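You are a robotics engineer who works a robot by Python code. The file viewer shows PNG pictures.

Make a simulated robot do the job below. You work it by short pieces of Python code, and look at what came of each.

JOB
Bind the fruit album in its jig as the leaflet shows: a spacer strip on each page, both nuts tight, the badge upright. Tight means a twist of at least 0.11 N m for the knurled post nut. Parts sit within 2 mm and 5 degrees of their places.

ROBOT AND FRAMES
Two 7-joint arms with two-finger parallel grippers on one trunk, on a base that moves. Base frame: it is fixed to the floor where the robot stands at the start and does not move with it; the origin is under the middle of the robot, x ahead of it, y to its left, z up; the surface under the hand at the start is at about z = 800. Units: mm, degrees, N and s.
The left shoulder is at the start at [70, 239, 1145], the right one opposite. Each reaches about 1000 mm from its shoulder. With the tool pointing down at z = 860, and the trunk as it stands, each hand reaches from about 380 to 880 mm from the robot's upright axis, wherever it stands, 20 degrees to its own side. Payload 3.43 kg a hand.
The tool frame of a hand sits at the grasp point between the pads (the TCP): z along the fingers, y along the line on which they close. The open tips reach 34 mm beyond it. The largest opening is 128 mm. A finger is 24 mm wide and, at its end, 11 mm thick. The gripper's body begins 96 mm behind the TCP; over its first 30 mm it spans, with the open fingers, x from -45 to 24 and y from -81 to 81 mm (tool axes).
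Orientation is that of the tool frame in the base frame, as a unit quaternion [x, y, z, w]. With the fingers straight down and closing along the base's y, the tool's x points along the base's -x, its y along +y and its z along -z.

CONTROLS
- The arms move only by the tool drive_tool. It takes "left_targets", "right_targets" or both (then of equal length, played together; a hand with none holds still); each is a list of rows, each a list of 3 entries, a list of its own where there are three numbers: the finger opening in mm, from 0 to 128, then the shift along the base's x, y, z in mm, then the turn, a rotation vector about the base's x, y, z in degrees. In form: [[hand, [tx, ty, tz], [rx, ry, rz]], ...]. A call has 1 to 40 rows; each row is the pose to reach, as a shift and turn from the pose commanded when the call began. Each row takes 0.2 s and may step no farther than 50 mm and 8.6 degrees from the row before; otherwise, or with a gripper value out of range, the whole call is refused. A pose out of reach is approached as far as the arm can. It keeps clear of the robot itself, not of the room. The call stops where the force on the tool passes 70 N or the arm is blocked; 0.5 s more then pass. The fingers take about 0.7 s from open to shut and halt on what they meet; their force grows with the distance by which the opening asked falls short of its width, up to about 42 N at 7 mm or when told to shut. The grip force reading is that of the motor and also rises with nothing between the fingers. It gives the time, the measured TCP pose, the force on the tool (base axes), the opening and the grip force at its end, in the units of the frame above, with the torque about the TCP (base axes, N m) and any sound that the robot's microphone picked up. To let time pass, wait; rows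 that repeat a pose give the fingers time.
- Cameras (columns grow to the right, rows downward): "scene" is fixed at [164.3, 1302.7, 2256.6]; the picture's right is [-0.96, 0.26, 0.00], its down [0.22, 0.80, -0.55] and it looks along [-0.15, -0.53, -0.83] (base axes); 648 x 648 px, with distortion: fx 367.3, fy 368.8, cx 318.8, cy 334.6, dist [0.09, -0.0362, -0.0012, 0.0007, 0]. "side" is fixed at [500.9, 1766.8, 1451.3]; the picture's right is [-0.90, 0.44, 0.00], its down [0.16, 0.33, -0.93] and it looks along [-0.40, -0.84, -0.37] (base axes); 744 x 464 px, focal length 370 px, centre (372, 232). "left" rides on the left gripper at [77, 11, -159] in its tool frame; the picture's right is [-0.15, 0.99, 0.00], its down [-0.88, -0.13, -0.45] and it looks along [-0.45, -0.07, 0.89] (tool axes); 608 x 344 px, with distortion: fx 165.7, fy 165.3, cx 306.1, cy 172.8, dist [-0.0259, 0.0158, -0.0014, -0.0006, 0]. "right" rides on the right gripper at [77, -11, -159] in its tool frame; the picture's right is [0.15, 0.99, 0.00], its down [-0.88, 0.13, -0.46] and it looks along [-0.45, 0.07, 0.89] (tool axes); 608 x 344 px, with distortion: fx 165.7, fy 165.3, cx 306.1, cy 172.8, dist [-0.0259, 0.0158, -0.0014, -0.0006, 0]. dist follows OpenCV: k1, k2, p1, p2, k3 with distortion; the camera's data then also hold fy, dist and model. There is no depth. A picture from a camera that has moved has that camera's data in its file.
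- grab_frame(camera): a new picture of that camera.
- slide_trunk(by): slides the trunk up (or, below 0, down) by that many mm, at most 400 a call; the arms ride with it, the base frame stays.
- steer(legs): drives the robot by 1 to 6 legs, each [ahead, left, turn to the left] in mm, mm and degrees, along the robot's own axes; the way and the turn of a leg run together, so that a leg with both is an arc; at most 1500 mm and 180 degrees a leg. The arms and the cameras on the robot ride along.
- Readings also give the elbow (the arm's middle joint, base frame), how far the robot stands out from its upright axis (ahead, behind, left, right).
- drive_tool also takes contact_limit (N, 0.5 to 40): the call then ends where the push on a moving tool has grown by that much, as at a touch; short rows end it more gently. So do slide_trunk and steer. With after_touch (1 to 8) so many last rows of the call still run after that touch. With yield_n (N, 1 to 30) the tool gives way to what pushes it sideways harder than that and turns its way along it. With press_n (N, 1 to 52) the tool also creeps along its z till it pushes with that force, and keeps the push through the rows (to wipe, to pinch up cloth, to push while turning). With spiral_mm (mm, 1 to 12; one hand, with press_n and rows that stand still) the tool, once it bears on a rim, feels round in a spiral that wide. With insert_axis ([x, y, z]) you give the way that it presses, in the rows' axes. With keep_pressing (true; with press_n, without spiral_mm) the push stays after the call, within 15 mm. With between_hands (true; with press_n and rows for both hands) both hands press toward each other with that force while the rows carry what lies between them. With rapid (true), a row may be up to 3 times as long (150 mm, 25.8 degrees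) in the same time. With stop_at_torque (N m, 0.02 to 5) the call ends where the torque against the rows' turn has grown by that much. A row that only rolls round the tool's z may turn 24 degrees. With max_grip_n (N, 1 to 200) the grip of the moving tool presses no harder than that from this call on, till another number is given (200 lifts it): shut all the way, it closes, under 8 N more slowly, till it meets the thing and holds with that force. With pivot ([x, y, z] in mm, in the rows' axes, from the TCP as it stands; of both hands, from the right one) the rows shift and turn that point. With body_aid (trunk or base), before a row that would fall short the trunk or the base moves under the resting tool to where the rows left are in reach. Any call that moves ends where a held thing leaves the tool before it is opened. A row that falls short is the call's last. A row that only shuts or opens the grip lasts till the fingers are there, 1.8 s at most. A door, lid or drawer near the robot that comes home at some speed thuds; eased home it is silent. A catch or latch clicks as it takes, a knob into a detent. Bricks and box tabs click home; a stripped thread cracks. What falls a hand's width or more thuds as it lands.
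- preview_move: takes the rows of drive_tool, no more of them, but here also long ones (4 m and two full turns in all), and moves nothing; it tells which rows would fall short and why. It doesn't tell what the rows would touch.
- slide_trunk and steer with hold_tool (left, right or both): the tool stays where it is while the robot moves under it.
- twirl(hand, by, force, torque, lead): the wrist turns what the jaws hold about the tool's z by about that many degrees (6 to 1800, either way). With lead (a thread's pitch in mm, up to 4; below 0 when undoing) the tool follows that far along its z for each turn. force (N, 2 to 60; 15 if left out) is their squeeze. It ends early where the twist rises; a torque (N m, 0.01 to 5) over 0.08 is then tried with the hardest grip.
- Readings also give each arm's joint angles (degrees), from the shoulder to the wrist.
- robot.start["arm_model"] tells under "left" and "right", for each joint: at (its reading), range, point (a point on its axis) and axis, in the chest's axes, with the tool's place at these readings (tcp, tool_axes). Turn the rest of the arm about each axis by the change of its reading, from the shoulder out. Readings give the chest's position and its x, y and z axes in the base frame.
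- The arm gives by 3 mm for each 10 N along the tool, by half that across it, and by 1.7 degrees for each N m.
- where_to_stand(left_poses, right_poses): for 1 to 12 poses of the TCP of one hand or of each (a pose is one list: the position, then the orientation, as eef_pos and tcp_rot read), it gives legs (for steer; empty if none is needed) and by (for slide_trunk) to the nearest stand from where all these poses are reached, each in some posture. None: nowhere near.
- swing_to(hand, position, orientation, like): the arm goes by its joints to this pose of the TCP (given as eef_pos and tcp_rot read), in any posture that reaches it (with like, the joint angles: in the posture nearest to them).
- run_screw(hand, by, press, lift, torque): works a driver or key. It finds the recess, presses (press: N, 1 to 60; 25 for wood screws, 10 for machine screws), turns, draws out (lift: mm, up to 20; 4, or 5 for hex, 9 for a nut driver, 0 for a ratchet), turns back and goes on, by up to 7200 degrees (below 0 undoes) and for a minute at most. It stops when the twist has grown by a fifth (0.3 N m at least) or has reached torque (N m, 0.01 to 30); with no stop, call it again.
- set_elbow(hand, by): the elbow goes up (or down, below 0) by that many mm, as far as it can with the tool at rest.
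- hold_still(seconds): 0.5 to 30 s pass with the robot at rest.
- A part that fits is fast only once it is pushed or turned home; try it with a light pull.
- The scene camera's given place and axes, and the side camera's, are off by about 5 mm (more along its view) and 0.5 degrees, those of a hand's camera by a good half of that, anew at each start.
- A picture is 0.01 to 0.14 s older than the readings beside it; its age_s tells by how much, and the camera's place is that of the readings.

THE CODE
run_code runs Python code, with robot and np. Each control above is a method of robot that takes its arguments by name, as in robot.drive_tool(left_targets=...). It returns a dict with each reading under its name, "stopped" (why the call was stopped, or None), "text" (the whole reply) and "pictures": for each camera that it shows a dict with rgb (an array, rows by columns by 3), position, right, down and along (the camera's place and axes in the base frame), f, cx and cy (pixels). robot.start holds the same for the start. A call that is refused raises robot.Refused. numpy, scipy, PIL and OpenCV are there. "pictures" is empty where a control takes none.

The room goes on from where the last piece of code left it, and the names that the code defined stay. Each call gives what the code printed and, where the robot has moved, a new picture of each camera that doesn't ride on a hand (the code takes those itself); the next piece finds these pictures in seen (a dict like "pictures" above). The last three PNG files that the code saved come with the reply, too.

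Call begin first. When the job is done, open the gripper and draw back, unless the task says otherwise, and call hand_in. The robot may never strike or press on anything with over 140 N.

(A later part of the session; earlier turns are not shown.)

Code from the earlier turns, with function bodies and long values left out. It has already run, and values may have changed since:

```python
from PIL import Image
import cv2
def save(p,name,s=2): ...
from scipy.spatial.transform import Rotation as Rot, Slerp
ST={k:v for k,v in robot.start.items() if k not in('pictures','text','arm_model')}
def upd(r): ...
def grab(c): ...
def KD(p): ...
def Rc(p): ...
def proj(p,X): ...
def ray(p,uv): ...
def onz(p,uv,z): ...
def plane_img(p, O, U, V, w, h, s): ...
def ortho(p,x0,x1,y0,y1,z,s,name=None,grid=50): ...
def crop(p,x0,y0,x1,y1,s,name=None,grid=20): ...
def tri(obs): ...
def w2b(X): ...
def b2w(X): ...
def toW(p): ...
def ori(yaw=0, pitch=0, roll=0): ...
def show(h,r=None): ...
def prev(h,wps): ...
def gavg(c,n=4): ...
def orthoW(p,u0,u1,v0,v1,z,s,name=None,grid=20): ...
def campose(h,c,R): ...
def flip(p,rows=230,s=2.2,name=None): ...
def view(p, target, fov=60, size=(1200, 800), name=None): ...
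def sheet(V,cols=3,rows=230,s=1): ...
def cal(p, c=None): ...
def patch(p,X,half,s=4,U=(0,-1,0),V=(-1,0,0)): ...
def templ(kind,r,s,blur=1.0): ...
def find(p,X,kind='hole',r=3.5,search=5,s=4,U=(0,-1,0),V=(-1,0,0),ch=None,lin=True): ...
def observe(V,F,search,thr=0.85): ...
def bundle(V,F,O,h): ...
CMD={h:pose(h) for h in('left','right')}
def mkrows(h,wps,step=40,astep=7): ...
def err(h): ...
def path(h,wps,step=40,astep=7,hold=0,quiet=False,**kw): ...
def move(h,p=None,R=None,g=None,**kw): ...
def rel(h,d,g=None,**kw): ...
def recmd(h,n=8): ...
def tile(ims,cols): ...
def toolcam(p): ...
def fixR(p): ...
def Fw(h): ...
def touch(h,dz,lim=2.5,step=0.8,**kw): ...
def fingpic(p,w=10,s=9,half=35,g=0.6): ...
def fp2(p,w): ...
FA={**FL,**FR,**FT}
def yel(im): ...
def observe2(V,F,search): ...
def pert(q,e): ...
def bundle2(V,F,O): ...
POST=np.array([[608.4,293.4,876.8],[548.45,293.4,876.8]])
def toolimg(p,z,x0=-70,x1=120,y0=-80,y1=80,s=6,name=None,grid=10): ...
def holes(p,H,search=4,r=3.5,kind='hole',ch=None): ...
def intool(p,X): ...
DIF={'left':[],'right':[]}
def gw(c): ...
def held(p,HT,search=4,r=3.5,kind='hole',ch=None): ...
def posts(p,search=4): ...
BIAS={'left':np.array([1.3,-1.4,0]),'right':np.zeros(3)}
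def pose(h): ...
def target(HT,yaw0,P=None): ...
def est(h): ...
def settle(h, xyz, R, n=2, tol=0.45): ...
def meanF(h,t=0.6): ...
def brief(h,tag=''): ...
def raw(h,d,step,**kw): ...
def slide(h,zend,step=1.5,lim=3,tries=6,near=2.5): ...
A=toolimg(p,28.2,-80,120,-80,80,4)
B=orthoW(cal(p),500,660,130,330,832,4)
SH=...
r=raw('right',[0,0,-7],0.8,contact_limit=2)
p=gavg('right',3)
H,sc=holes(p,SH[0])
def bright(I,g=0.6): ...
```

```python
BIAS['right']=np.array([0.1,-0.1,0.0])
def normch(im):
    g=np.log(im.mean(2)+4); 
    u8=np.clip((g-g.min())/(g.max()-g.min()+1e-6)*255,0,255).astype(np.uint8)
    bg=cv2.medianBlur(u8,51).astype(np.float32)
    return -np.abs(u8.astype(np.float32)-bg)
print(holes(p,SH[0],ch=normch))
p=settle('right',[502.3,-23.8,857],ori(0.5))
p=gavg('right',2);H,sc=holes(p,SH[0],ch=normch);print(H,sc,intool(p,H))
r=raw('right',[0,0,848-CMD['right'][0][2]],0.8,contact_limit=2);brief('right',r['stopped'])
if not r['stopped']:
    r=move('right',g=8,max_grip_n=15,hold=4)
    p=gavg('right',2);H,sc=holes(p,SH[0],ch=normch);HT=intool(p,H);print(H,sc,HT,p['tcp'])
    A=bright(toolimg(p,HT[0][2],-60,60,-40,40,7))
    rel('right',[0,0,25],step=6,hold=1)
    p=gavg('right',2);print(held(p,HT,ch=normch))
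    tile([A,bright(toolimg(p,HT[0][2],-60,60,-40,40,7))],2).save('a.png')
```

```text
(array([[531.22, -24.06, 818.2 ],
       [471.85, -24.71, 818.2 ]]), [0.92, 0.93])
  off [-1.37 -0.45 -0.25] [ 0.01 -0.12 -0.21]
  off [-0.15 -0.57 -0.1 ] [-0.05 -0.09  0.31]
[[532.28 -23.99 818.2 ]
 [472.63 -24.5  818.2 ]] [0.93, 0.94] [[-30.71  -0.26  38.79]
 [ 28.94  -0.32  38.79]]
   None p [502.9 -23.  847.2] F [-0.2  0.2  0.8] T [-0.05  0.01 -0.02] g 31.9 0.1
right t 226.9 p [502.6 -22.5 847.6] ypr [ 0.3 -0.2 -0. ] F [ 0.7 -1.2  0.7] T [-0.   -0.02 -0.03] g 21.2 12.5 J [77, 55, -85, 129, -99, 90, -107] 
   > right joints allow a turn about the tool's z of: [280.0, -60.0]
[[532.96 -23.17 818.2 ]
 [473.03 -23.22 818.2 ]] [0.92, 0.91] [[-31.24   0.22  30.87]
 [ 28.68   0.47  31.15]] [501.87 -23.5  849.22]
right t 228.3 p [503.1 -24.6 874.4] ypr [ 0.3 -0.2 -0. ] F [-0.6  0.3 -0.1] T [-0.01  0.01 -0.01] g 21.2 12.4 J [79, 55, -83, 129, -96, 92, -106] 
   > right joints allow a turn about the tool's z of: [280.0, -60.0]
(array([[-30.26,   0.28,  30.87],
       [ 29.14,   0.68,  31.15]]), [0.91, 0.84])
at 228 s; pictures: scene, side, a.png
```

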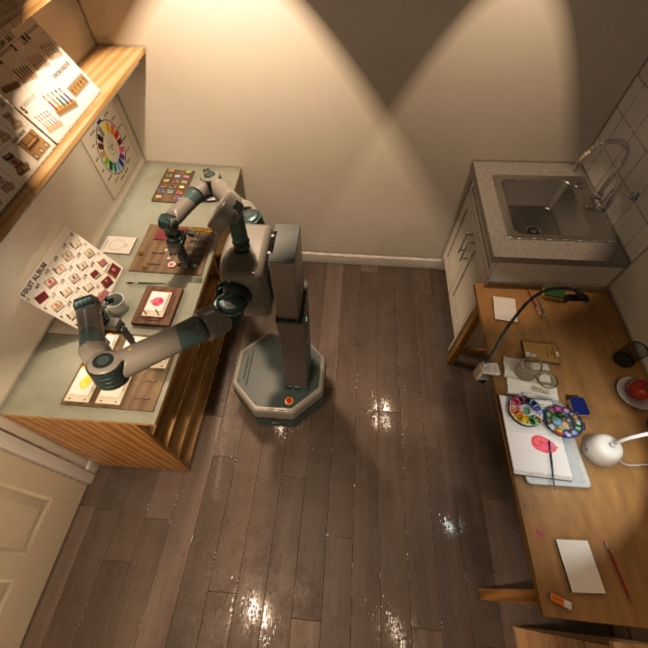

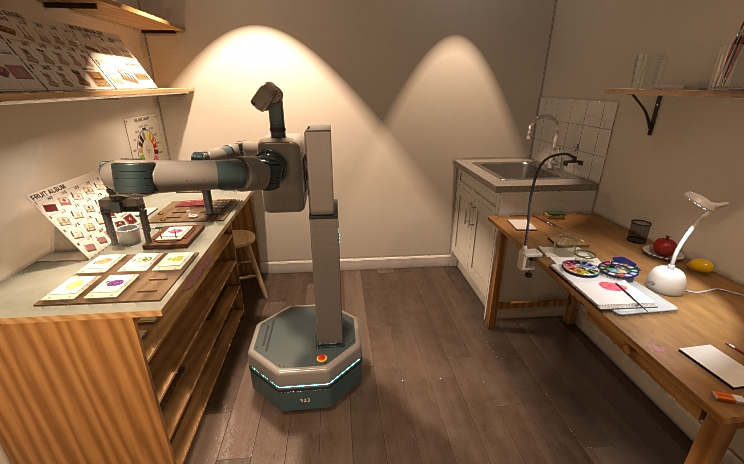

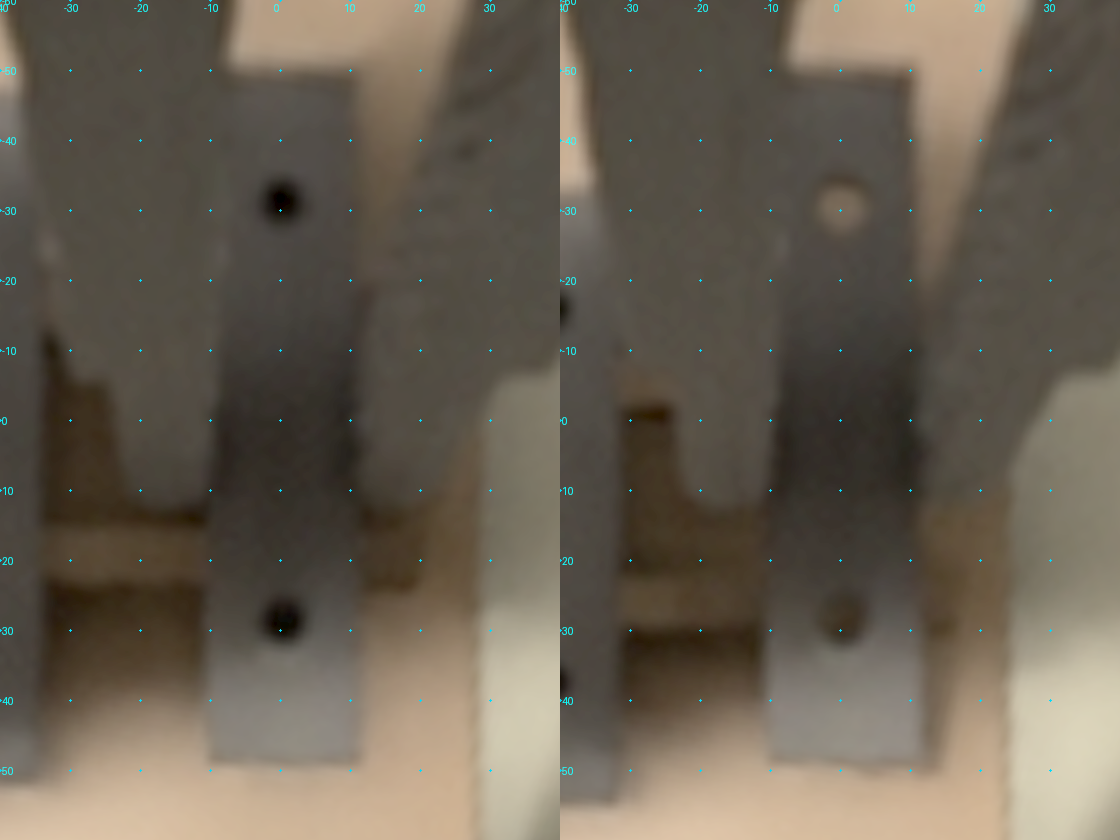

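```python
HT=np.array([[-30.9,0.25,30.1],[28.9,0.45,30.1]])
path('right',[([503,-24,925],None,None),([578,238,925],ori(0),None)],step=35,hold=1)
obsR=[]
for v_ in (238,340):
    move('right',[578,v_,920],ori(0),hold=1,quiet=True,step=25)
    p=gavg('right',2);PP,sc=posts(p);print(PP,sc,p['tcp'],pose('right')[0],p['cmd']);obsR.append(p)
print(held(p,HT,ch=normch))
tile([bright(toolimg(p,p['tcp'][2]-876.8,-70,60,-70,70,4.5),0.8) for p in obsR],2).save('a.png')
```

```text
right t 231.0 p [576.1 237.5 926.4] ypr [-0.2 -0.2  0.1] F [-0.6 -0.1  0.8] T [ 0.01  0.03 -0.01] g 21.2 12.0 J [87, 17, -83, 104, -92, 96, -92] 
   > right joints allow a turn about the tool's z of: [260.0, -70.0]
[[606.93 293.79 876.8 ]
 [548.23 293.84 876.8 ]] [0.97, 0.65] [576.7  237.69 920.23] [576.27 239.12 919.2 ] [578. 238. 920.]
[[608.88 293.98 876.8 ]
 [   nan    nan    nan]] [0.77, 0] [578.11 340.77 920.81] [578.08 340.32 921.  ] [578. 340. 920.]
(array([[-30.05,   1.02,  30.1 ],
       [ 29.16,   0.85,  30.1 ]]), [0.84, 0.92])
at 233 s; pictures: scene, side, a.png
```

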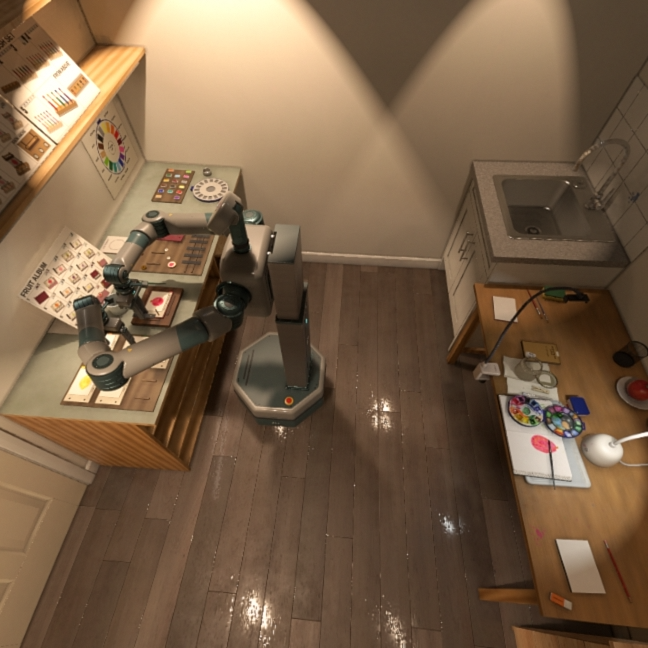

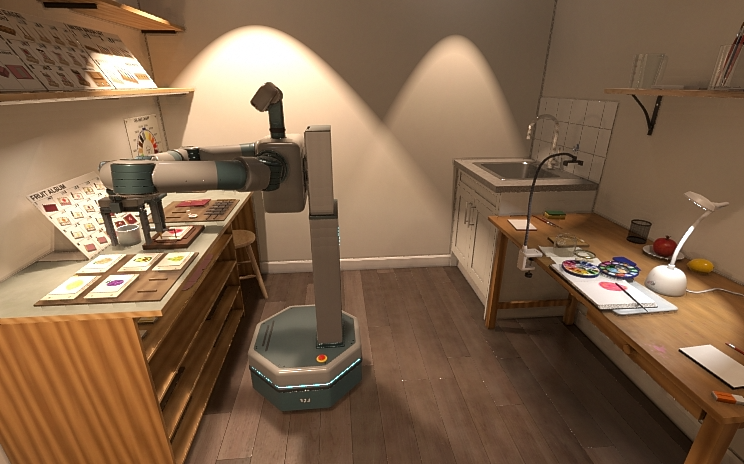

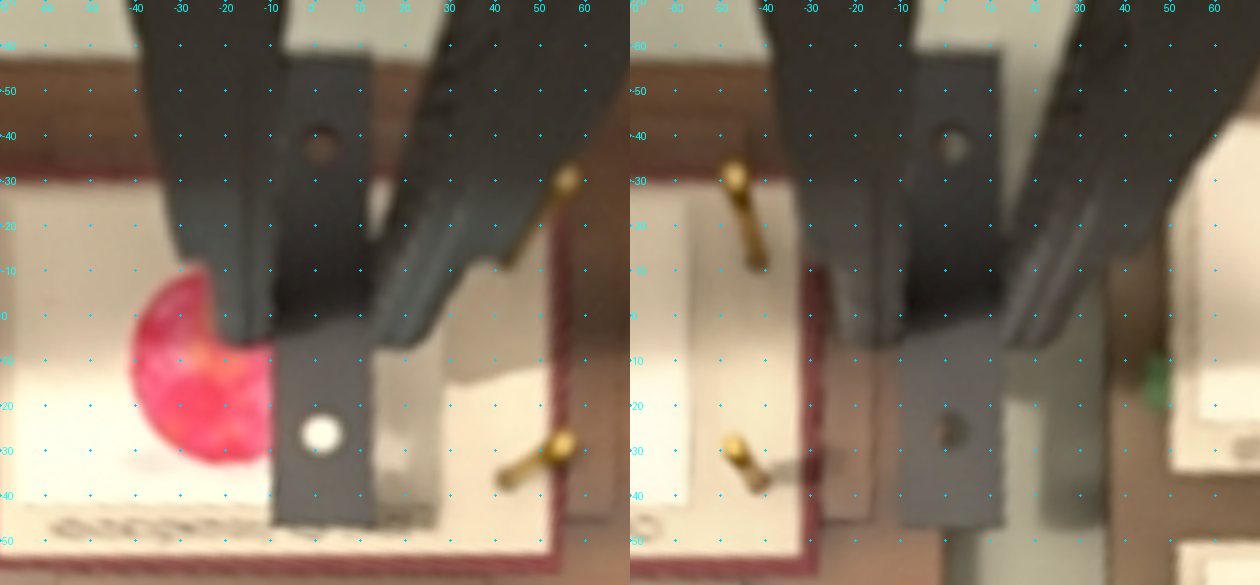

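```python
POSTH={'left':POST.copy(),'right':POST+[-0.1,0.45,0]}
def thread(h,HT,yaw0,zh,zthru,P=None,lim=2):
    xy,R,yw=target(HT,yaw0,POSTH[h] if P is None else P); print('target',xy,yw)
    settle(h,[xy[0],xy[1],zh],R)
    r=raw(h,[0,0,zthru-CMD[h][0][2]],0.8,contact_limit=lim); brief(h,'thread '+str(bool(r['stopped'])))
    return r
move('left',[606,600,935],quiet=True)
r=thread('right',HT,0,913,901)
p=gavg('right',2);print(p['tcp'])
bright(toolimg(p,30.1,-70,60,-50,50,7),0.7).save('a.png')
```

```text
target [577.33 293.5 ] 0.1916239661742794
  off [ 0.14 -0.09  0.25] [0.03 0.13 0.13]
   thread False p [577.6 292.9 901.1] F [-0.3  1.4 -0.6] T [-0.01  0.01  0.03] g 21.2 12.1
[578.11 293.16 901.06]
at 241 s; pictures: scene, side, a.png
```

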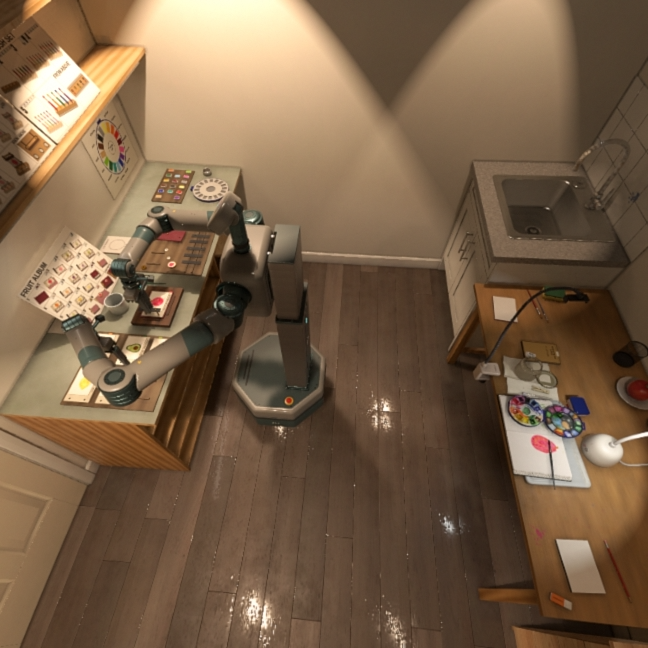

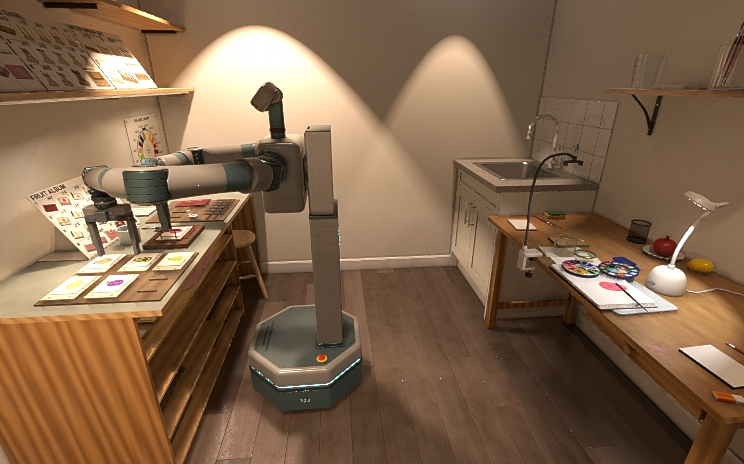

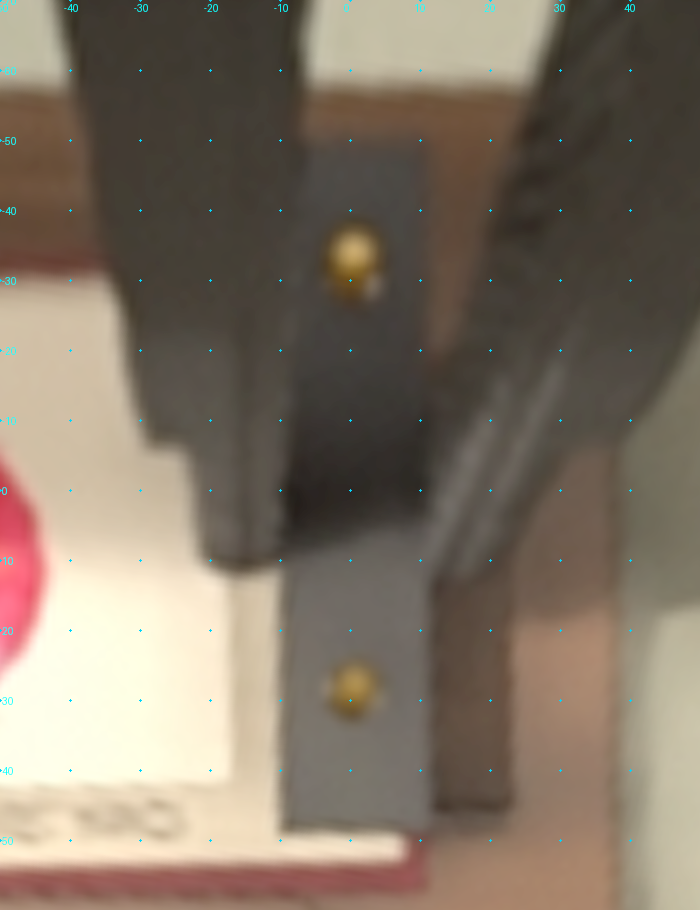

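```python
ok=slide('right',872);brief('right',ok)
if ok:
    r=raw('right',[0,0,-9],0.8,contact_limit=2.5);brief('right',bool(r['stopped']));p=gw('right');print(p['tcp'])
    if r['stopped']:
        raw('right',[0,0,0.7],1)
        move('right',g=32,hold=3,quiet=True)
        rel('right',[0,0,55],step=12,hold=1,quiet=True)
        move('right',[610,235,925],hold=1)
        p=gavg('right',2);orthoW(cal(p),500,660,130,330,834,5,'a.png')
```

```text
True p [577.3 292.5 872.5] F [ 0.9 -0.2  0.1] T [-0.   -0.02  0.  ] g 21.2 12.5
   True p [577.  293.1 869. ] F [-0.1 -0.4  0.1] T [ 0.02  0.03 -0.06] g 21.2 12.3
[578.03 294.59 869.16]
right t 251.6 p [610.7 234.2 924.8] ypr [ 0.3 -0.2 -0. ] F [-0.4 -0.6  0.5] T [-0.02  0.02  0.01] g 32.4 0.1 J [87, 16, -83, 98, -92, 96, -99] 
   > right joints allow a turn about the tool's z of: [270.0, -70.0]
at 252 s; pictures: scene, side, a.png
```

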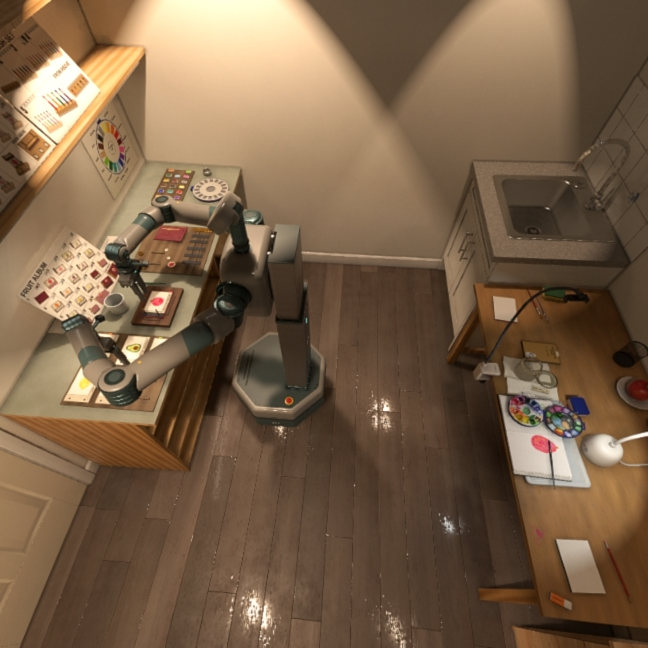

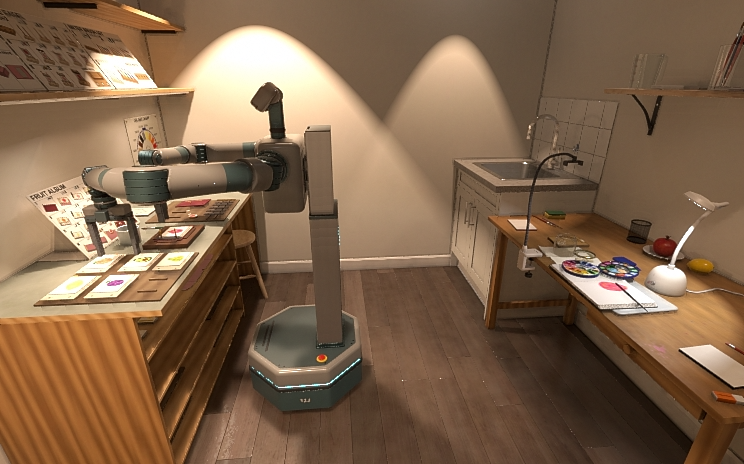

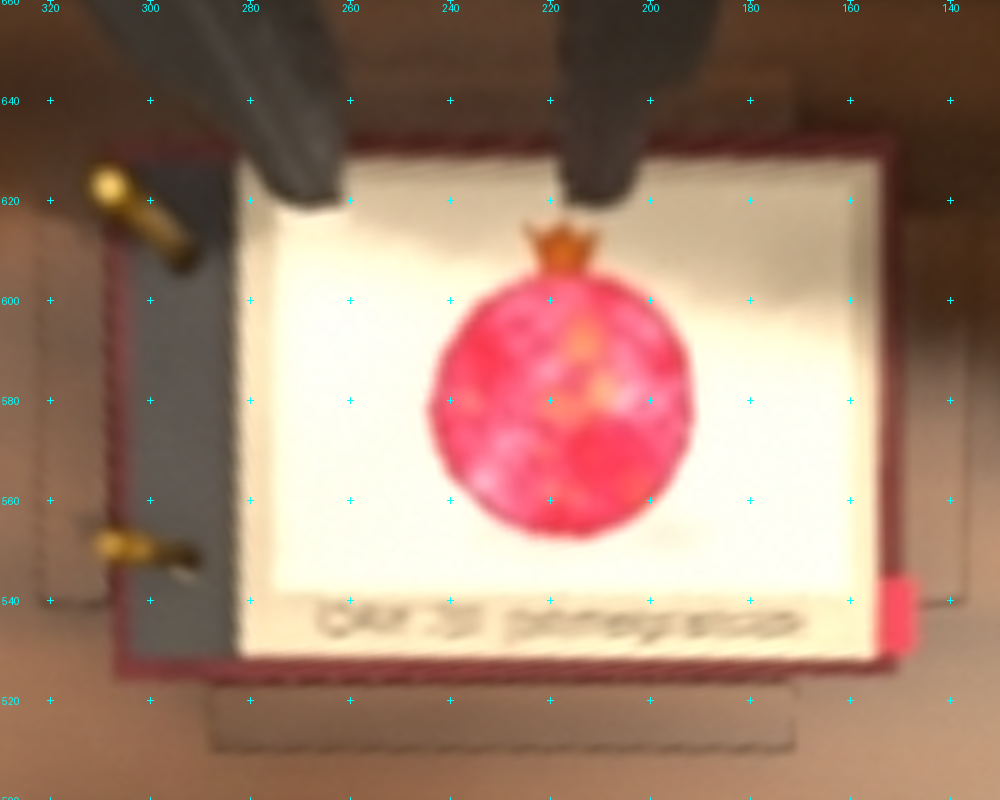

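```python
def pageholes(k):
    if k=='le': H=np.array([FA['le1'][0]+[60,-0.4,0],FA['le1'][0]])
    else: H=np.array([FA[k+'0'][0],FA[k+'1'][0]])
    H[:,2]=817.8; return H
def pick_page(k,op=106):
    H0=pageholes(k); a=H0[0]-H0[1]; yw=90+np.degrees(np.arctan2(a[1],a[0])); R=ori(yw)
    xy=(H0.mean(0)-R.apply([-36,-0.3,0]))[:2]
    path('left',[([xy[0],xy[1],max(CMD['left'][0][2],900)],R,op),([xy[0],xy[1],870],None,None)],quiet=True,step=35)
    move('left',[xy[0],xy[1],858],hold=1,quiet=True)
    for i in range(3):
        p=gw('left');H,sc=holes(p,H0);T=intool(p,H);d=T.mean(0)[:2]-[-36,-0.3];dy=np.degrees(np.arctan2(T[0][0]-T[1][0],T[1][1]-T[0][1]))
        print('  align',T.round(1).tolist(),sc,round(dy,2))
        assert min(sc)>0.8
        if abs(d[1])<0.7 and abs(d[0])<2 and abs(dy)<0.5: break
        move('left',CMD['left'][0]+p['R'].apply([d[0],d[1],0]),Rot.from_euler('z',-dy*0.8 if abs(dy)>0.3 else 0,degrees=True)*CMD['left'][1],hold=1,quiet=True)
    z=0.5*(p['tcp'][2]+pose('left')[0][2]); z=0.6*z+0.4*CMD['left'][0][2]
    r=raw('left',[0,0,846-z],0.8,contact_limit=2);brief('left','down '+str(bool(r['stopped'])))
    assert not r['stopped']
    move('left',g=88,max_grip_n=18,hold=4,quiet=True);brief('left','shut')
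    assert 97<ST['left_grip_width']<101
    p=gavg('left',2);H,sc=holes(p,H0);HT=intool(p,H)
    z=(p['tcp'][2]+pose('left')[0][2]+846)/3; HT[:,2]=z-817.8
    HT,sc=held(p,HT)
    rel('left',[0,0,20],step=5,hold=1,quiet=True)
    p=gavg('left',2);HT2,sc2=held(p,HT);print('  held',HT.round(2).tolist(),sc,HT2.round(2).tolist(),sc2)
    return HT,HT2,p
move('right',[500,-68,925],quiet=True)
HT,HT2,p=pick_page('av')
toolimg(p,HT[0][2],-60,115,-80,80,4,'a.png')
```

```text
align [[-36.0, -30.6, 38.7], [-35.3, 28.9, 39.0]] [0.98, 0.98] -0.63
  align [[-36.5, -30.4, 39.8], [-36.3, 29.5, 40.1]] [0.98, 0.99] -0.2
   down False p [607.  511.1 845.3] F [ 0.  -0.4  0.2] T [-0.    0.01  0.01] g 106.2 0.0
   shut p [606.7 510.6 846.1] F [ 0.3 -0.3 -0.8] T [0.03 0.01 0.  ] g 99.2 15.3
  held [[-36.31, -30.1, 28.3], [-36.02, 29.81, 28.3]] [0.99, 0.98] [[-36.52, -30.08, 28.3], [-36.11, 29.87, 28.3]] [0.99, 0.99]
at 264 s; pictures: scene, side, a.png
```

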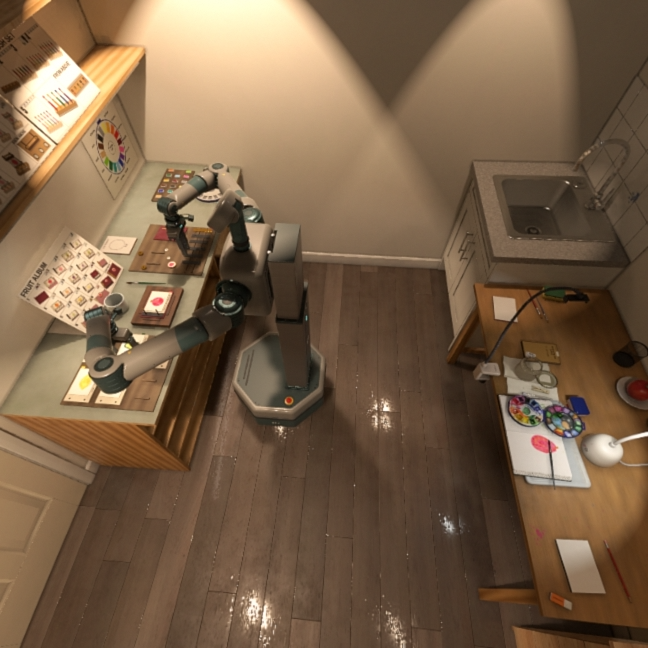

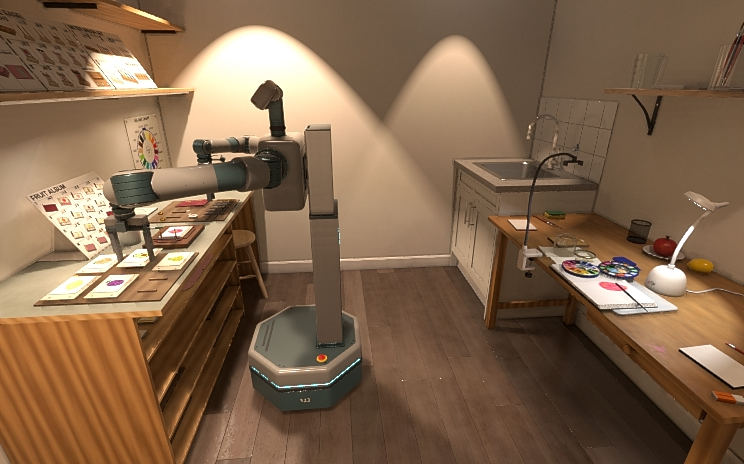

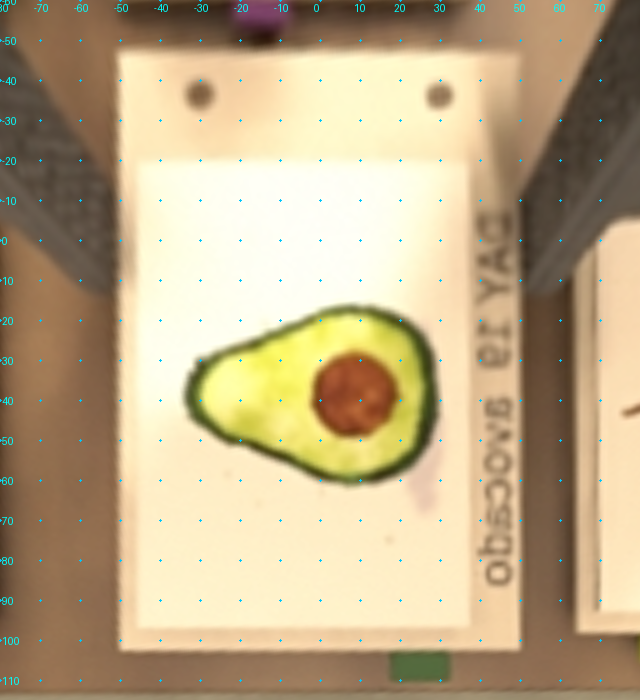

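```python
POSTH['left']=POST+[0.1,-0.7,0]
def to_jig_page(HT):
    xy,R,yw=target(HT,90,POSTH['left'])
    c=CMD['left'][0]
    path('left',[([c[0],c[1],930],None,None),([xy[0],max(c[1]-100,420),930],R,None),([xy[0],xy[1],930],R,None)],step=32,quiet=True)
    r=thread('left',HT,90,912,899)
    p=gavg('left',2)
    return r,p
HT=(HT+HT2)/2
r,p=to_jig_page(HT); print(p['tcp'])
toolimg(p,HT[0][2],-70,30,-70,70,5,'a.png')
```

```text
target [578.19 256.46] 89.66062414774481
  off [ 0.1  -1.39 -1.14] [-0.07  0.17 -0.28]
  off [ 0.43 -0.73 -0.01] [-0.04  0.08 -0.34]
   thread True p [578.  256.6 905.3] F [ 0.8 -0.7  0.1] T [0.03 0.03 0.01] g 99.2 15.6
[578.23 257.36 906.62]
at 271 s; pictures: scene, side, a.png
```

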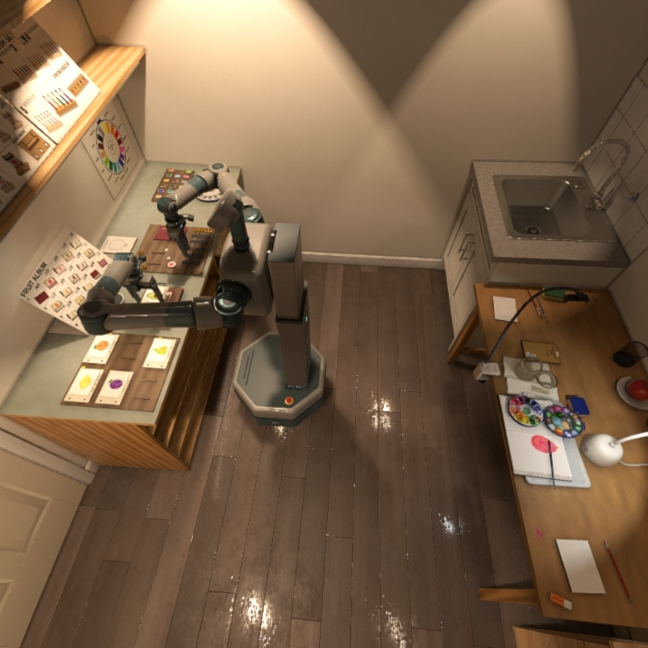

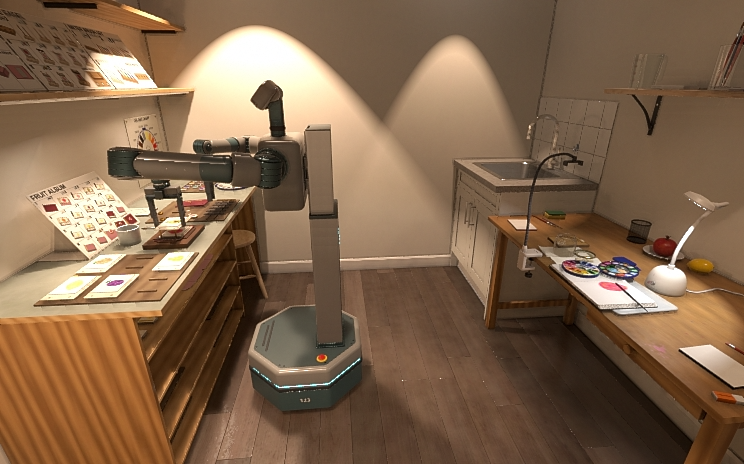

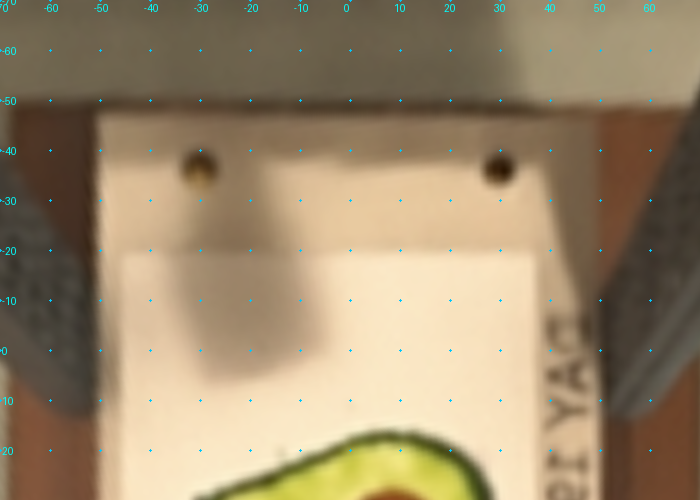

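```python
def retry(h,d,zthru,lim=2,dyaw=0):
    raw(h,[0,0,2],2)
    move(h,CMD[h][0]+[d[0],d[1],0],Rot.from_euler('z',dyaw,degrees=True)*CMD[h][1],hold=1,quiet=True)
    r=raw(h,[0,0,zthru-CMD[h][0][2]],0.8,contact_limit=lim); brief(h,'retry '+str(bool(r['stopped'])))
    return r
r=retry('left',[0.2,-0.9],899,dyaw=0.2)
p=gavg('left',2);print(p['tcp'],posts(p))
toolimg(p,HT[0][2],-70,30,-70,70,5,'a.png')
```

```text
retry False p [577.5 256.3 900.8] F [ 0.4 -0.4  0.2] T [ 0.01 -0.01  0.03] g 99.2 15.3
[577.84 257.18 900.59] (array([[608.42, 294.4 , 876.8 ],
       [   nan,    nan,    nan]]), [0.58, 0])
at 274 s; pictures: scene, side, a.png
```

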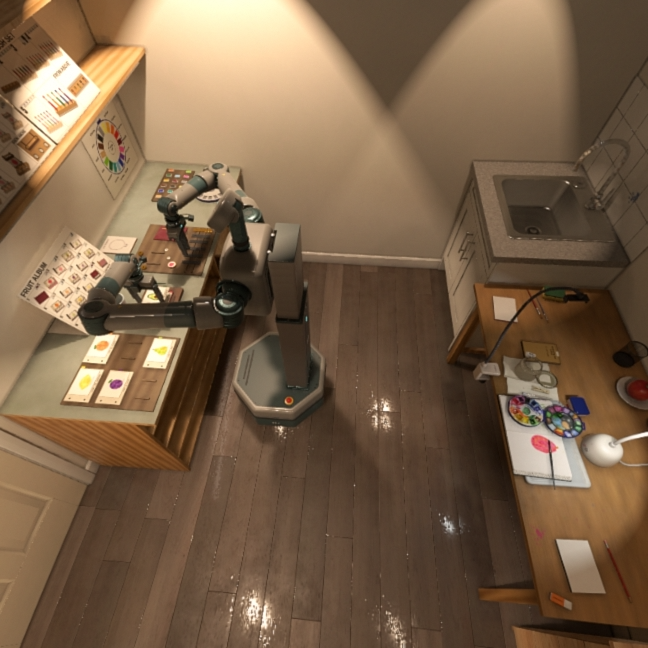

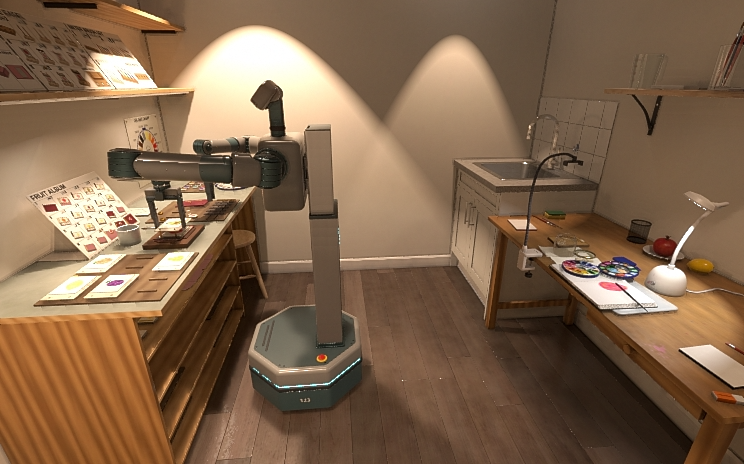

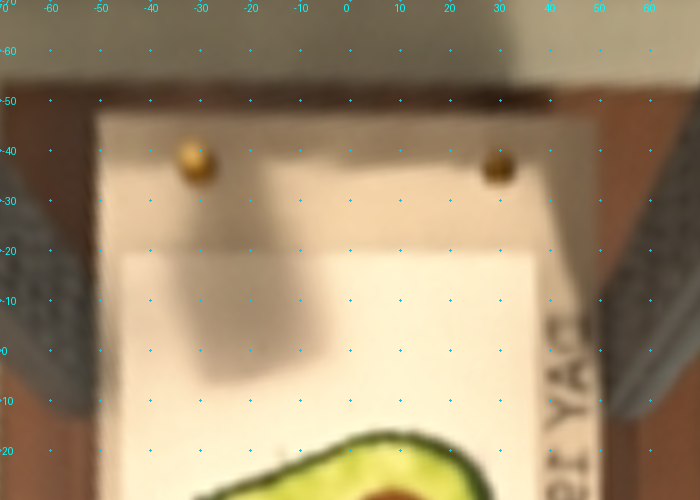

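```python
def seat(h,zexp,op,lift=60):
    ok=slide(h,zexp+4);brief(h,'slid '+str(ok))
    assert ok
    r=raw(h,[0,0,zexp-4-CMD[h][0][2]],0.8,contact_limit=2.5);p=gw(h);brief(h,'seat '+str(bool(r['stopped']))+str(p['tcp'].round(1)))
    assert r['stopped']
    raw(h,[0,0,0.7],1)
    move(h,g=op,hold=3,quiet=True)
    c=CMD[h][0]
    r=path(h,[(c+[0,0,6],None,None),([c[0],c[1],928],None,None)],step=12,hold=1,quiet=True)
    return gavg(h,2)
def pick_strip(i,op=32,zt=848.2,w=22,f=15,za=818.2):
    H0=SH[i].copy(); H0[:,2]=za; a=H0[0]-H0[1]; yw=np.degrees(np.arctan2(a[1],a[0])); R=ori(yw)
    xy=np.array([502.5,H0.mean(0)[1]]); 
    path('right',[([xy[0],xy[1],max(CMD['right'][0][2],900)],R,op),([xy[0],xy[1],870],None,None)],quiet=True,step=35)
    p=settle('right',[xy[0],xy[1],858],R,tol=0.7)
    p=gavg('right',2);H,sc=holes(p,H0,ch=normch);T=intool(p,H);print('  align',T.round(1).tolist(),sc)
    assert min(sc)>0.7 and abs(T[:,1]).max()<2.5
    z=0.5*(p['tcp'][2]+pose('right')[0][2]); z=0.6*z+0.4*CMD['right'][0][2]
    r=raw('right',[0,0,zt-z],0.8,contact_limit=2);brief('right','down '+str(bool(r['stopped'])))
    assert not r['stopped']
    move('right',g=w-14,max_grip_n=f,hold=4,quiet=True);brief('right','shut')
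    assert w-2.5<ST['right_grip_width']<w+1.5
    p=gavg('right',2);H,sc=holes(p,H0,ch=normch);HT=intool(p,H)
    z=(p['tcp'][2]+pose('right')[0][2]+zt)/3; HT[:,2]=z-za
    HT,sc=held(p,HT,ch=normch); A=bright(toolimg(p,HT[0][2],-60,60,-30,30,5))
    rel('right',[0,0,25],step=6,hold=1,quiet=True)
    p=gavg('right',2);HT2,sc2=held(p,HT,ch=normch);print('  held',HT.round(2).tolist(),sc,HT2.round(2).tolist(),sc2)
    return HT,tile([A,bright(toolimg(p,HT[0][2],-60,60,-30,30,5))],2)
p=seat('left',866.6,112)
orthoW(cal(p),500,660,130,330,838,3.5,'a.png')
path('left',[([578,330,935],None,None),([640,600,935],ori(90),106)],quiet=True)
HT,I=pick_strip(1);I.save('b.png')
```

```text
stop p [577.9 255.7 895.9] F [ 0.5 -1.7  0.1] T [ 0.03 -0.01  0.  ] g 99.2 14.8
   slid True p [578.2 255.4 869.5] F [0.1 0.9 0.1] T [0.02 0.02 0.03] g 99.2 15.0
   seat True[577.  255.3 864.5] p [578.9 254.7 866.2] F [ 0.3 -0.6  0.6] T [ 0.03 -0.01 -0.01] g 99.2 14.6
  off [0.06 0.35 0.  ] [0.07 0.22 0.02]
  off [-0.23  0.25  0.27] [ 0.07  0.19 -0.01]
  align [[-26.8, -0.4, 40.4], [33.1, -0.7, 40.6]] [0.94, 0.94]
   down True p [502.5 -68.2 848.9] F [-0.2 -0.1 -0.1] T [-0.01 -0.03  0.  ] g 32.4 0.1
Traceback (most recent call last):
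  File "code40", line 33, in <module>
    HT,I=pick_strip(1);I.save('b.png')
         ~~~~~~~~~~^^^
  File "code40", line 21, in pick_strip
    assert not r['stopped']
           ^^^^^^^^^^^^^^^^
AssertionError
at 296 s; pictures: scene, side, a.png
```

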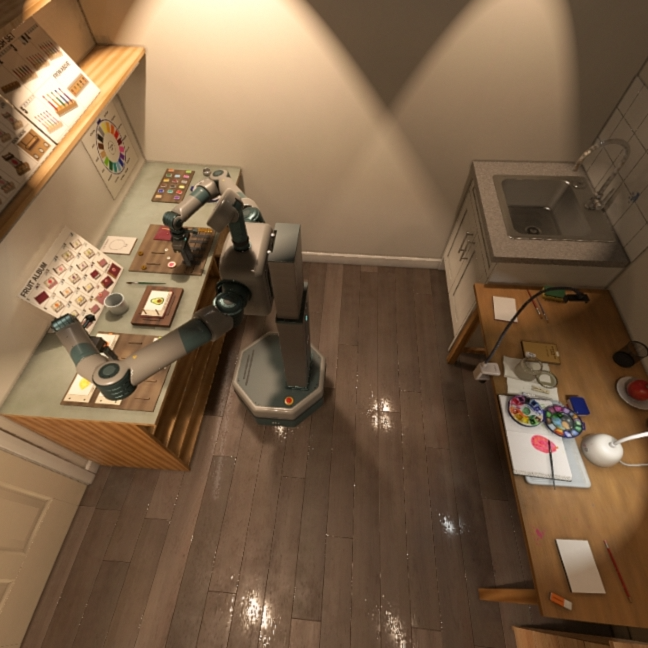

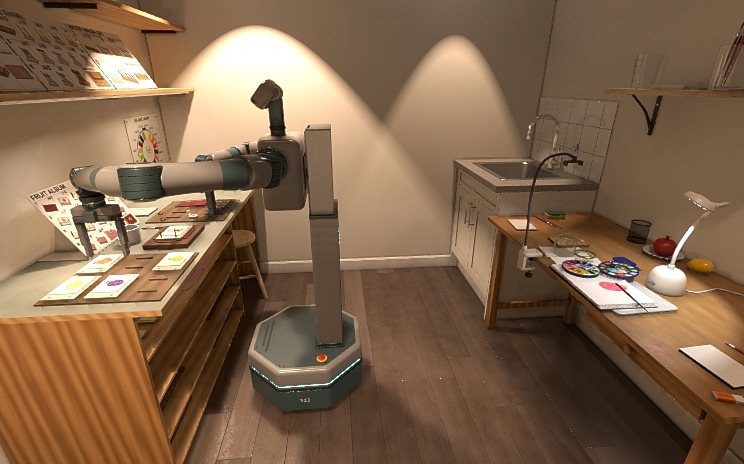

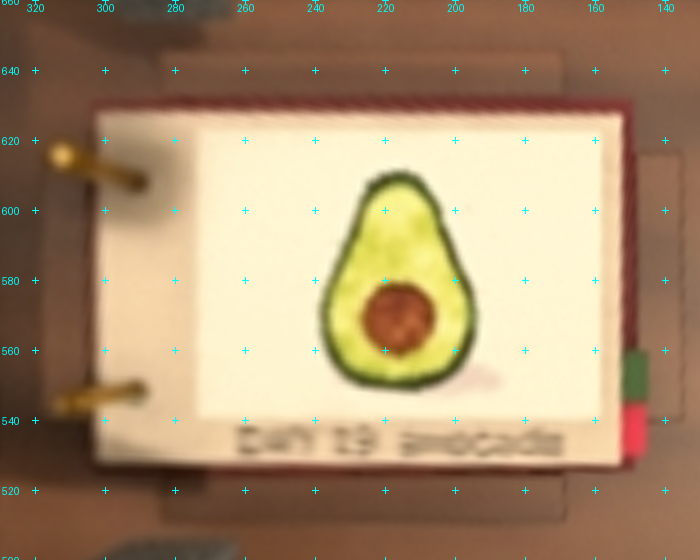

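```python
p=gavg('right',3);print(p['tcp'],holes(p,SH[1],ch=normch))
bright(toolimg(p,p['tcp'][2]-816,-60,60,-70,70,7),0.5).save('a.png')
```

```text
[503.08 -67.97 849.54] (array([[529.77, -68.73, 818.2 ],
       [469.86, -69.43, 818.2 ]]), [0.95, 0.96])
at 296 s; pictures: a.png
```

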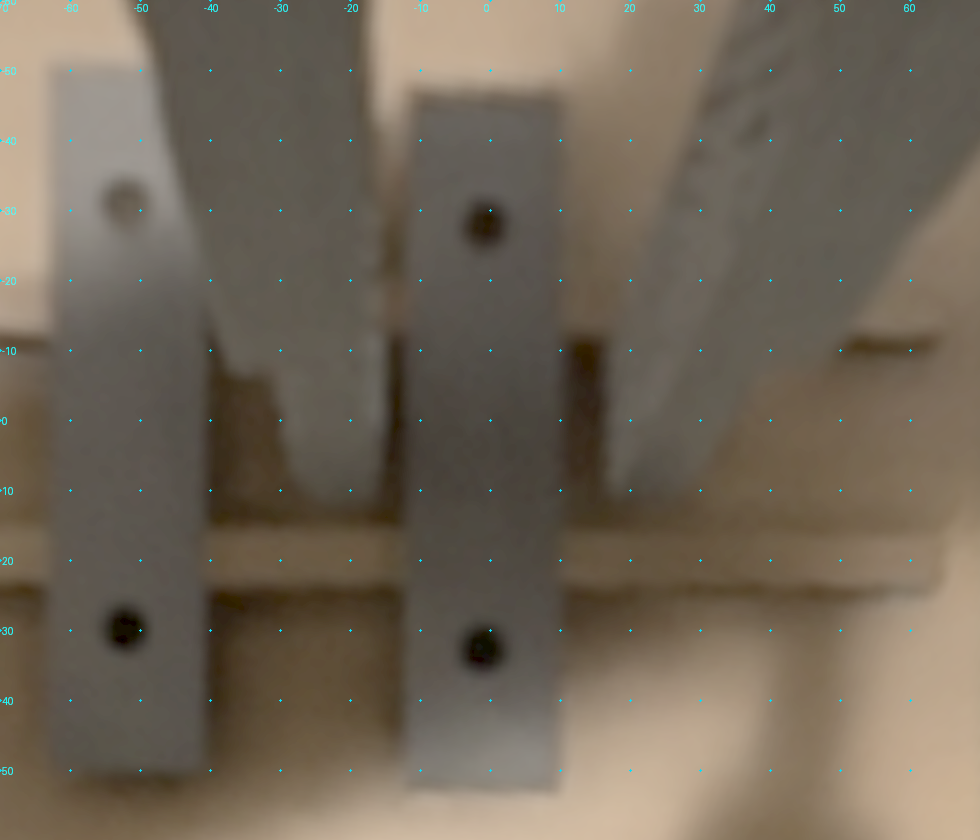

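```python
def pick_strip(i,op=32,zt=848.0,w=22,f=15,za=818.2,u=501.1):
    H0=SH[i].copy(); H0[:,2]=za; a=H0[0]-H0[1]; yw=np.degrees(np.arctan2(a[1],a[0])); R=ori(yw)
    xy=np.array([u,H0.mean(0)[1]-0.3])
    if np.linalg.norm(CMD['right'][0][:2]-xy)>10:
        path('right',[([xy[0],xy[1],max(CMD['right'][0][2],900)],R,op),([xy[0],xy[1],870],None,None)],quiet=True,step=35)
    else: raw('right',[0,0,5],3)
    p=settle('right',[xy[0],xy[1],858],R,tol=0.7)
    p=gavg('right',2);H,sc=holes(p,H0,ch=normch);T=intool(p,H);print('  align',T.round(1).tolist(),sc)
    assert min(sc)>0.7 and abs(T[:,1]).max()<2.5
    z=0.5*(p['tcp'][2]+pose('right')[0][2]); z=0.6*z+0.4*CMD['right'][0][2]
    r=raw('right',[0,0,zt-z],0.8,contact_limit=2);brief('right','down '+str(bool(r['stopped'])))
    assert not r['stopped']
    move('right',g=w-14,max_grip_n=f,hold=4,quiet=True);brief('right','shut')
    assert w-2.5<ST['right_grip_width']<w+1.5
    p=gavg('right',2);H,sc=holes(p,H0,ch=normch);HT=intool(p,H)
    z=(p['tcp'][2]+pose('right')[0][2]+zt)/3; HT[:,2]=z-za
    HT,sc=held(p,HT,ch=normch); A=bright(toolimg(p,HT[0][2],-60,60,-30,30,5))
    rel('right',[0,0,25],step=6,hold=1,quiet=True)
    p=gavg('right',2);HT2,sc2=held(p,HT,ch=normch);print('  held',HT.round(2).tolist(),sc,HT2.round(2).tolist(),sc2)
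    return HT,tile([A,bright(toolimg(p,HT[0][2],-60,60,-30,30,5))],2)
def to_jig_strip(HT,zthru=900):
    xy,R,yw=target(HT,0,POSTH['right'])
    c=CMD['right'][0]
    assert CMD['left'][0][1]>550
    path('right',[([c[0],c[1],925],None,None),([xy[0],xy[1]-40,925],R,None),([xy[0],xy[1],925],R,None)],step=35,quiet=True)
    r=thread('right',HT,0,913,zthru)
    p=gavg('right',2);print(p['tcp'])
    return r,p
HT,I=pick_strip(1);I.save('b.png')
r,p=to_jig_strip(HT)
bright(toolimg(p,HT[0][2],-60,60,-30,30,5),0.7).save('a.png')
```

```text
off [ 0.74  0.28 -0.23] [ 0.04  0.12 -0.07]
  off [0.49 0.21 0.39] [ 0.13  0.29 -0.07]
  align [[-27.9, -0.4, 40.2], [32.0, -0.5, 40.0]] [0.93, 0.96]
   down False p [501.1 -68.6 848.2] F [ 0.6  0.3 -0.2] T [ 0.02 -0.02 -0.01] g 32.4 0.0
   shut p [501.3 -68.2 848.1] F [ 1.  -0.3 -0.8] T [0.02 0.03 0.04] g 21.2 12.3
  held [[-28.4, 0.2, 29.65], [31.53, 0.37, 29.65]] [0.94, 0.96] [[-27.88, 0.32, 29.65], [31.4, 0.34, 29.65]] [0.82, 0.96]
target [579.89 293.57] 0.1574539588780014
  off [ 0.64 -0.44 -0.31] [ 0.01 -0.31  0.18]
  off [-0.75  1.22  0.25] [-0.04 -0.29  0.22]
   thread False p [579.8 292.9 900.2] F [-0.6 -0.4 -0.8] T [ 0.04 -0.01  0.  ] g 21.2 13.0
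[580.61 294.38 899.03]
at 314 s; pictures: scene, side, b.png, a.png
```

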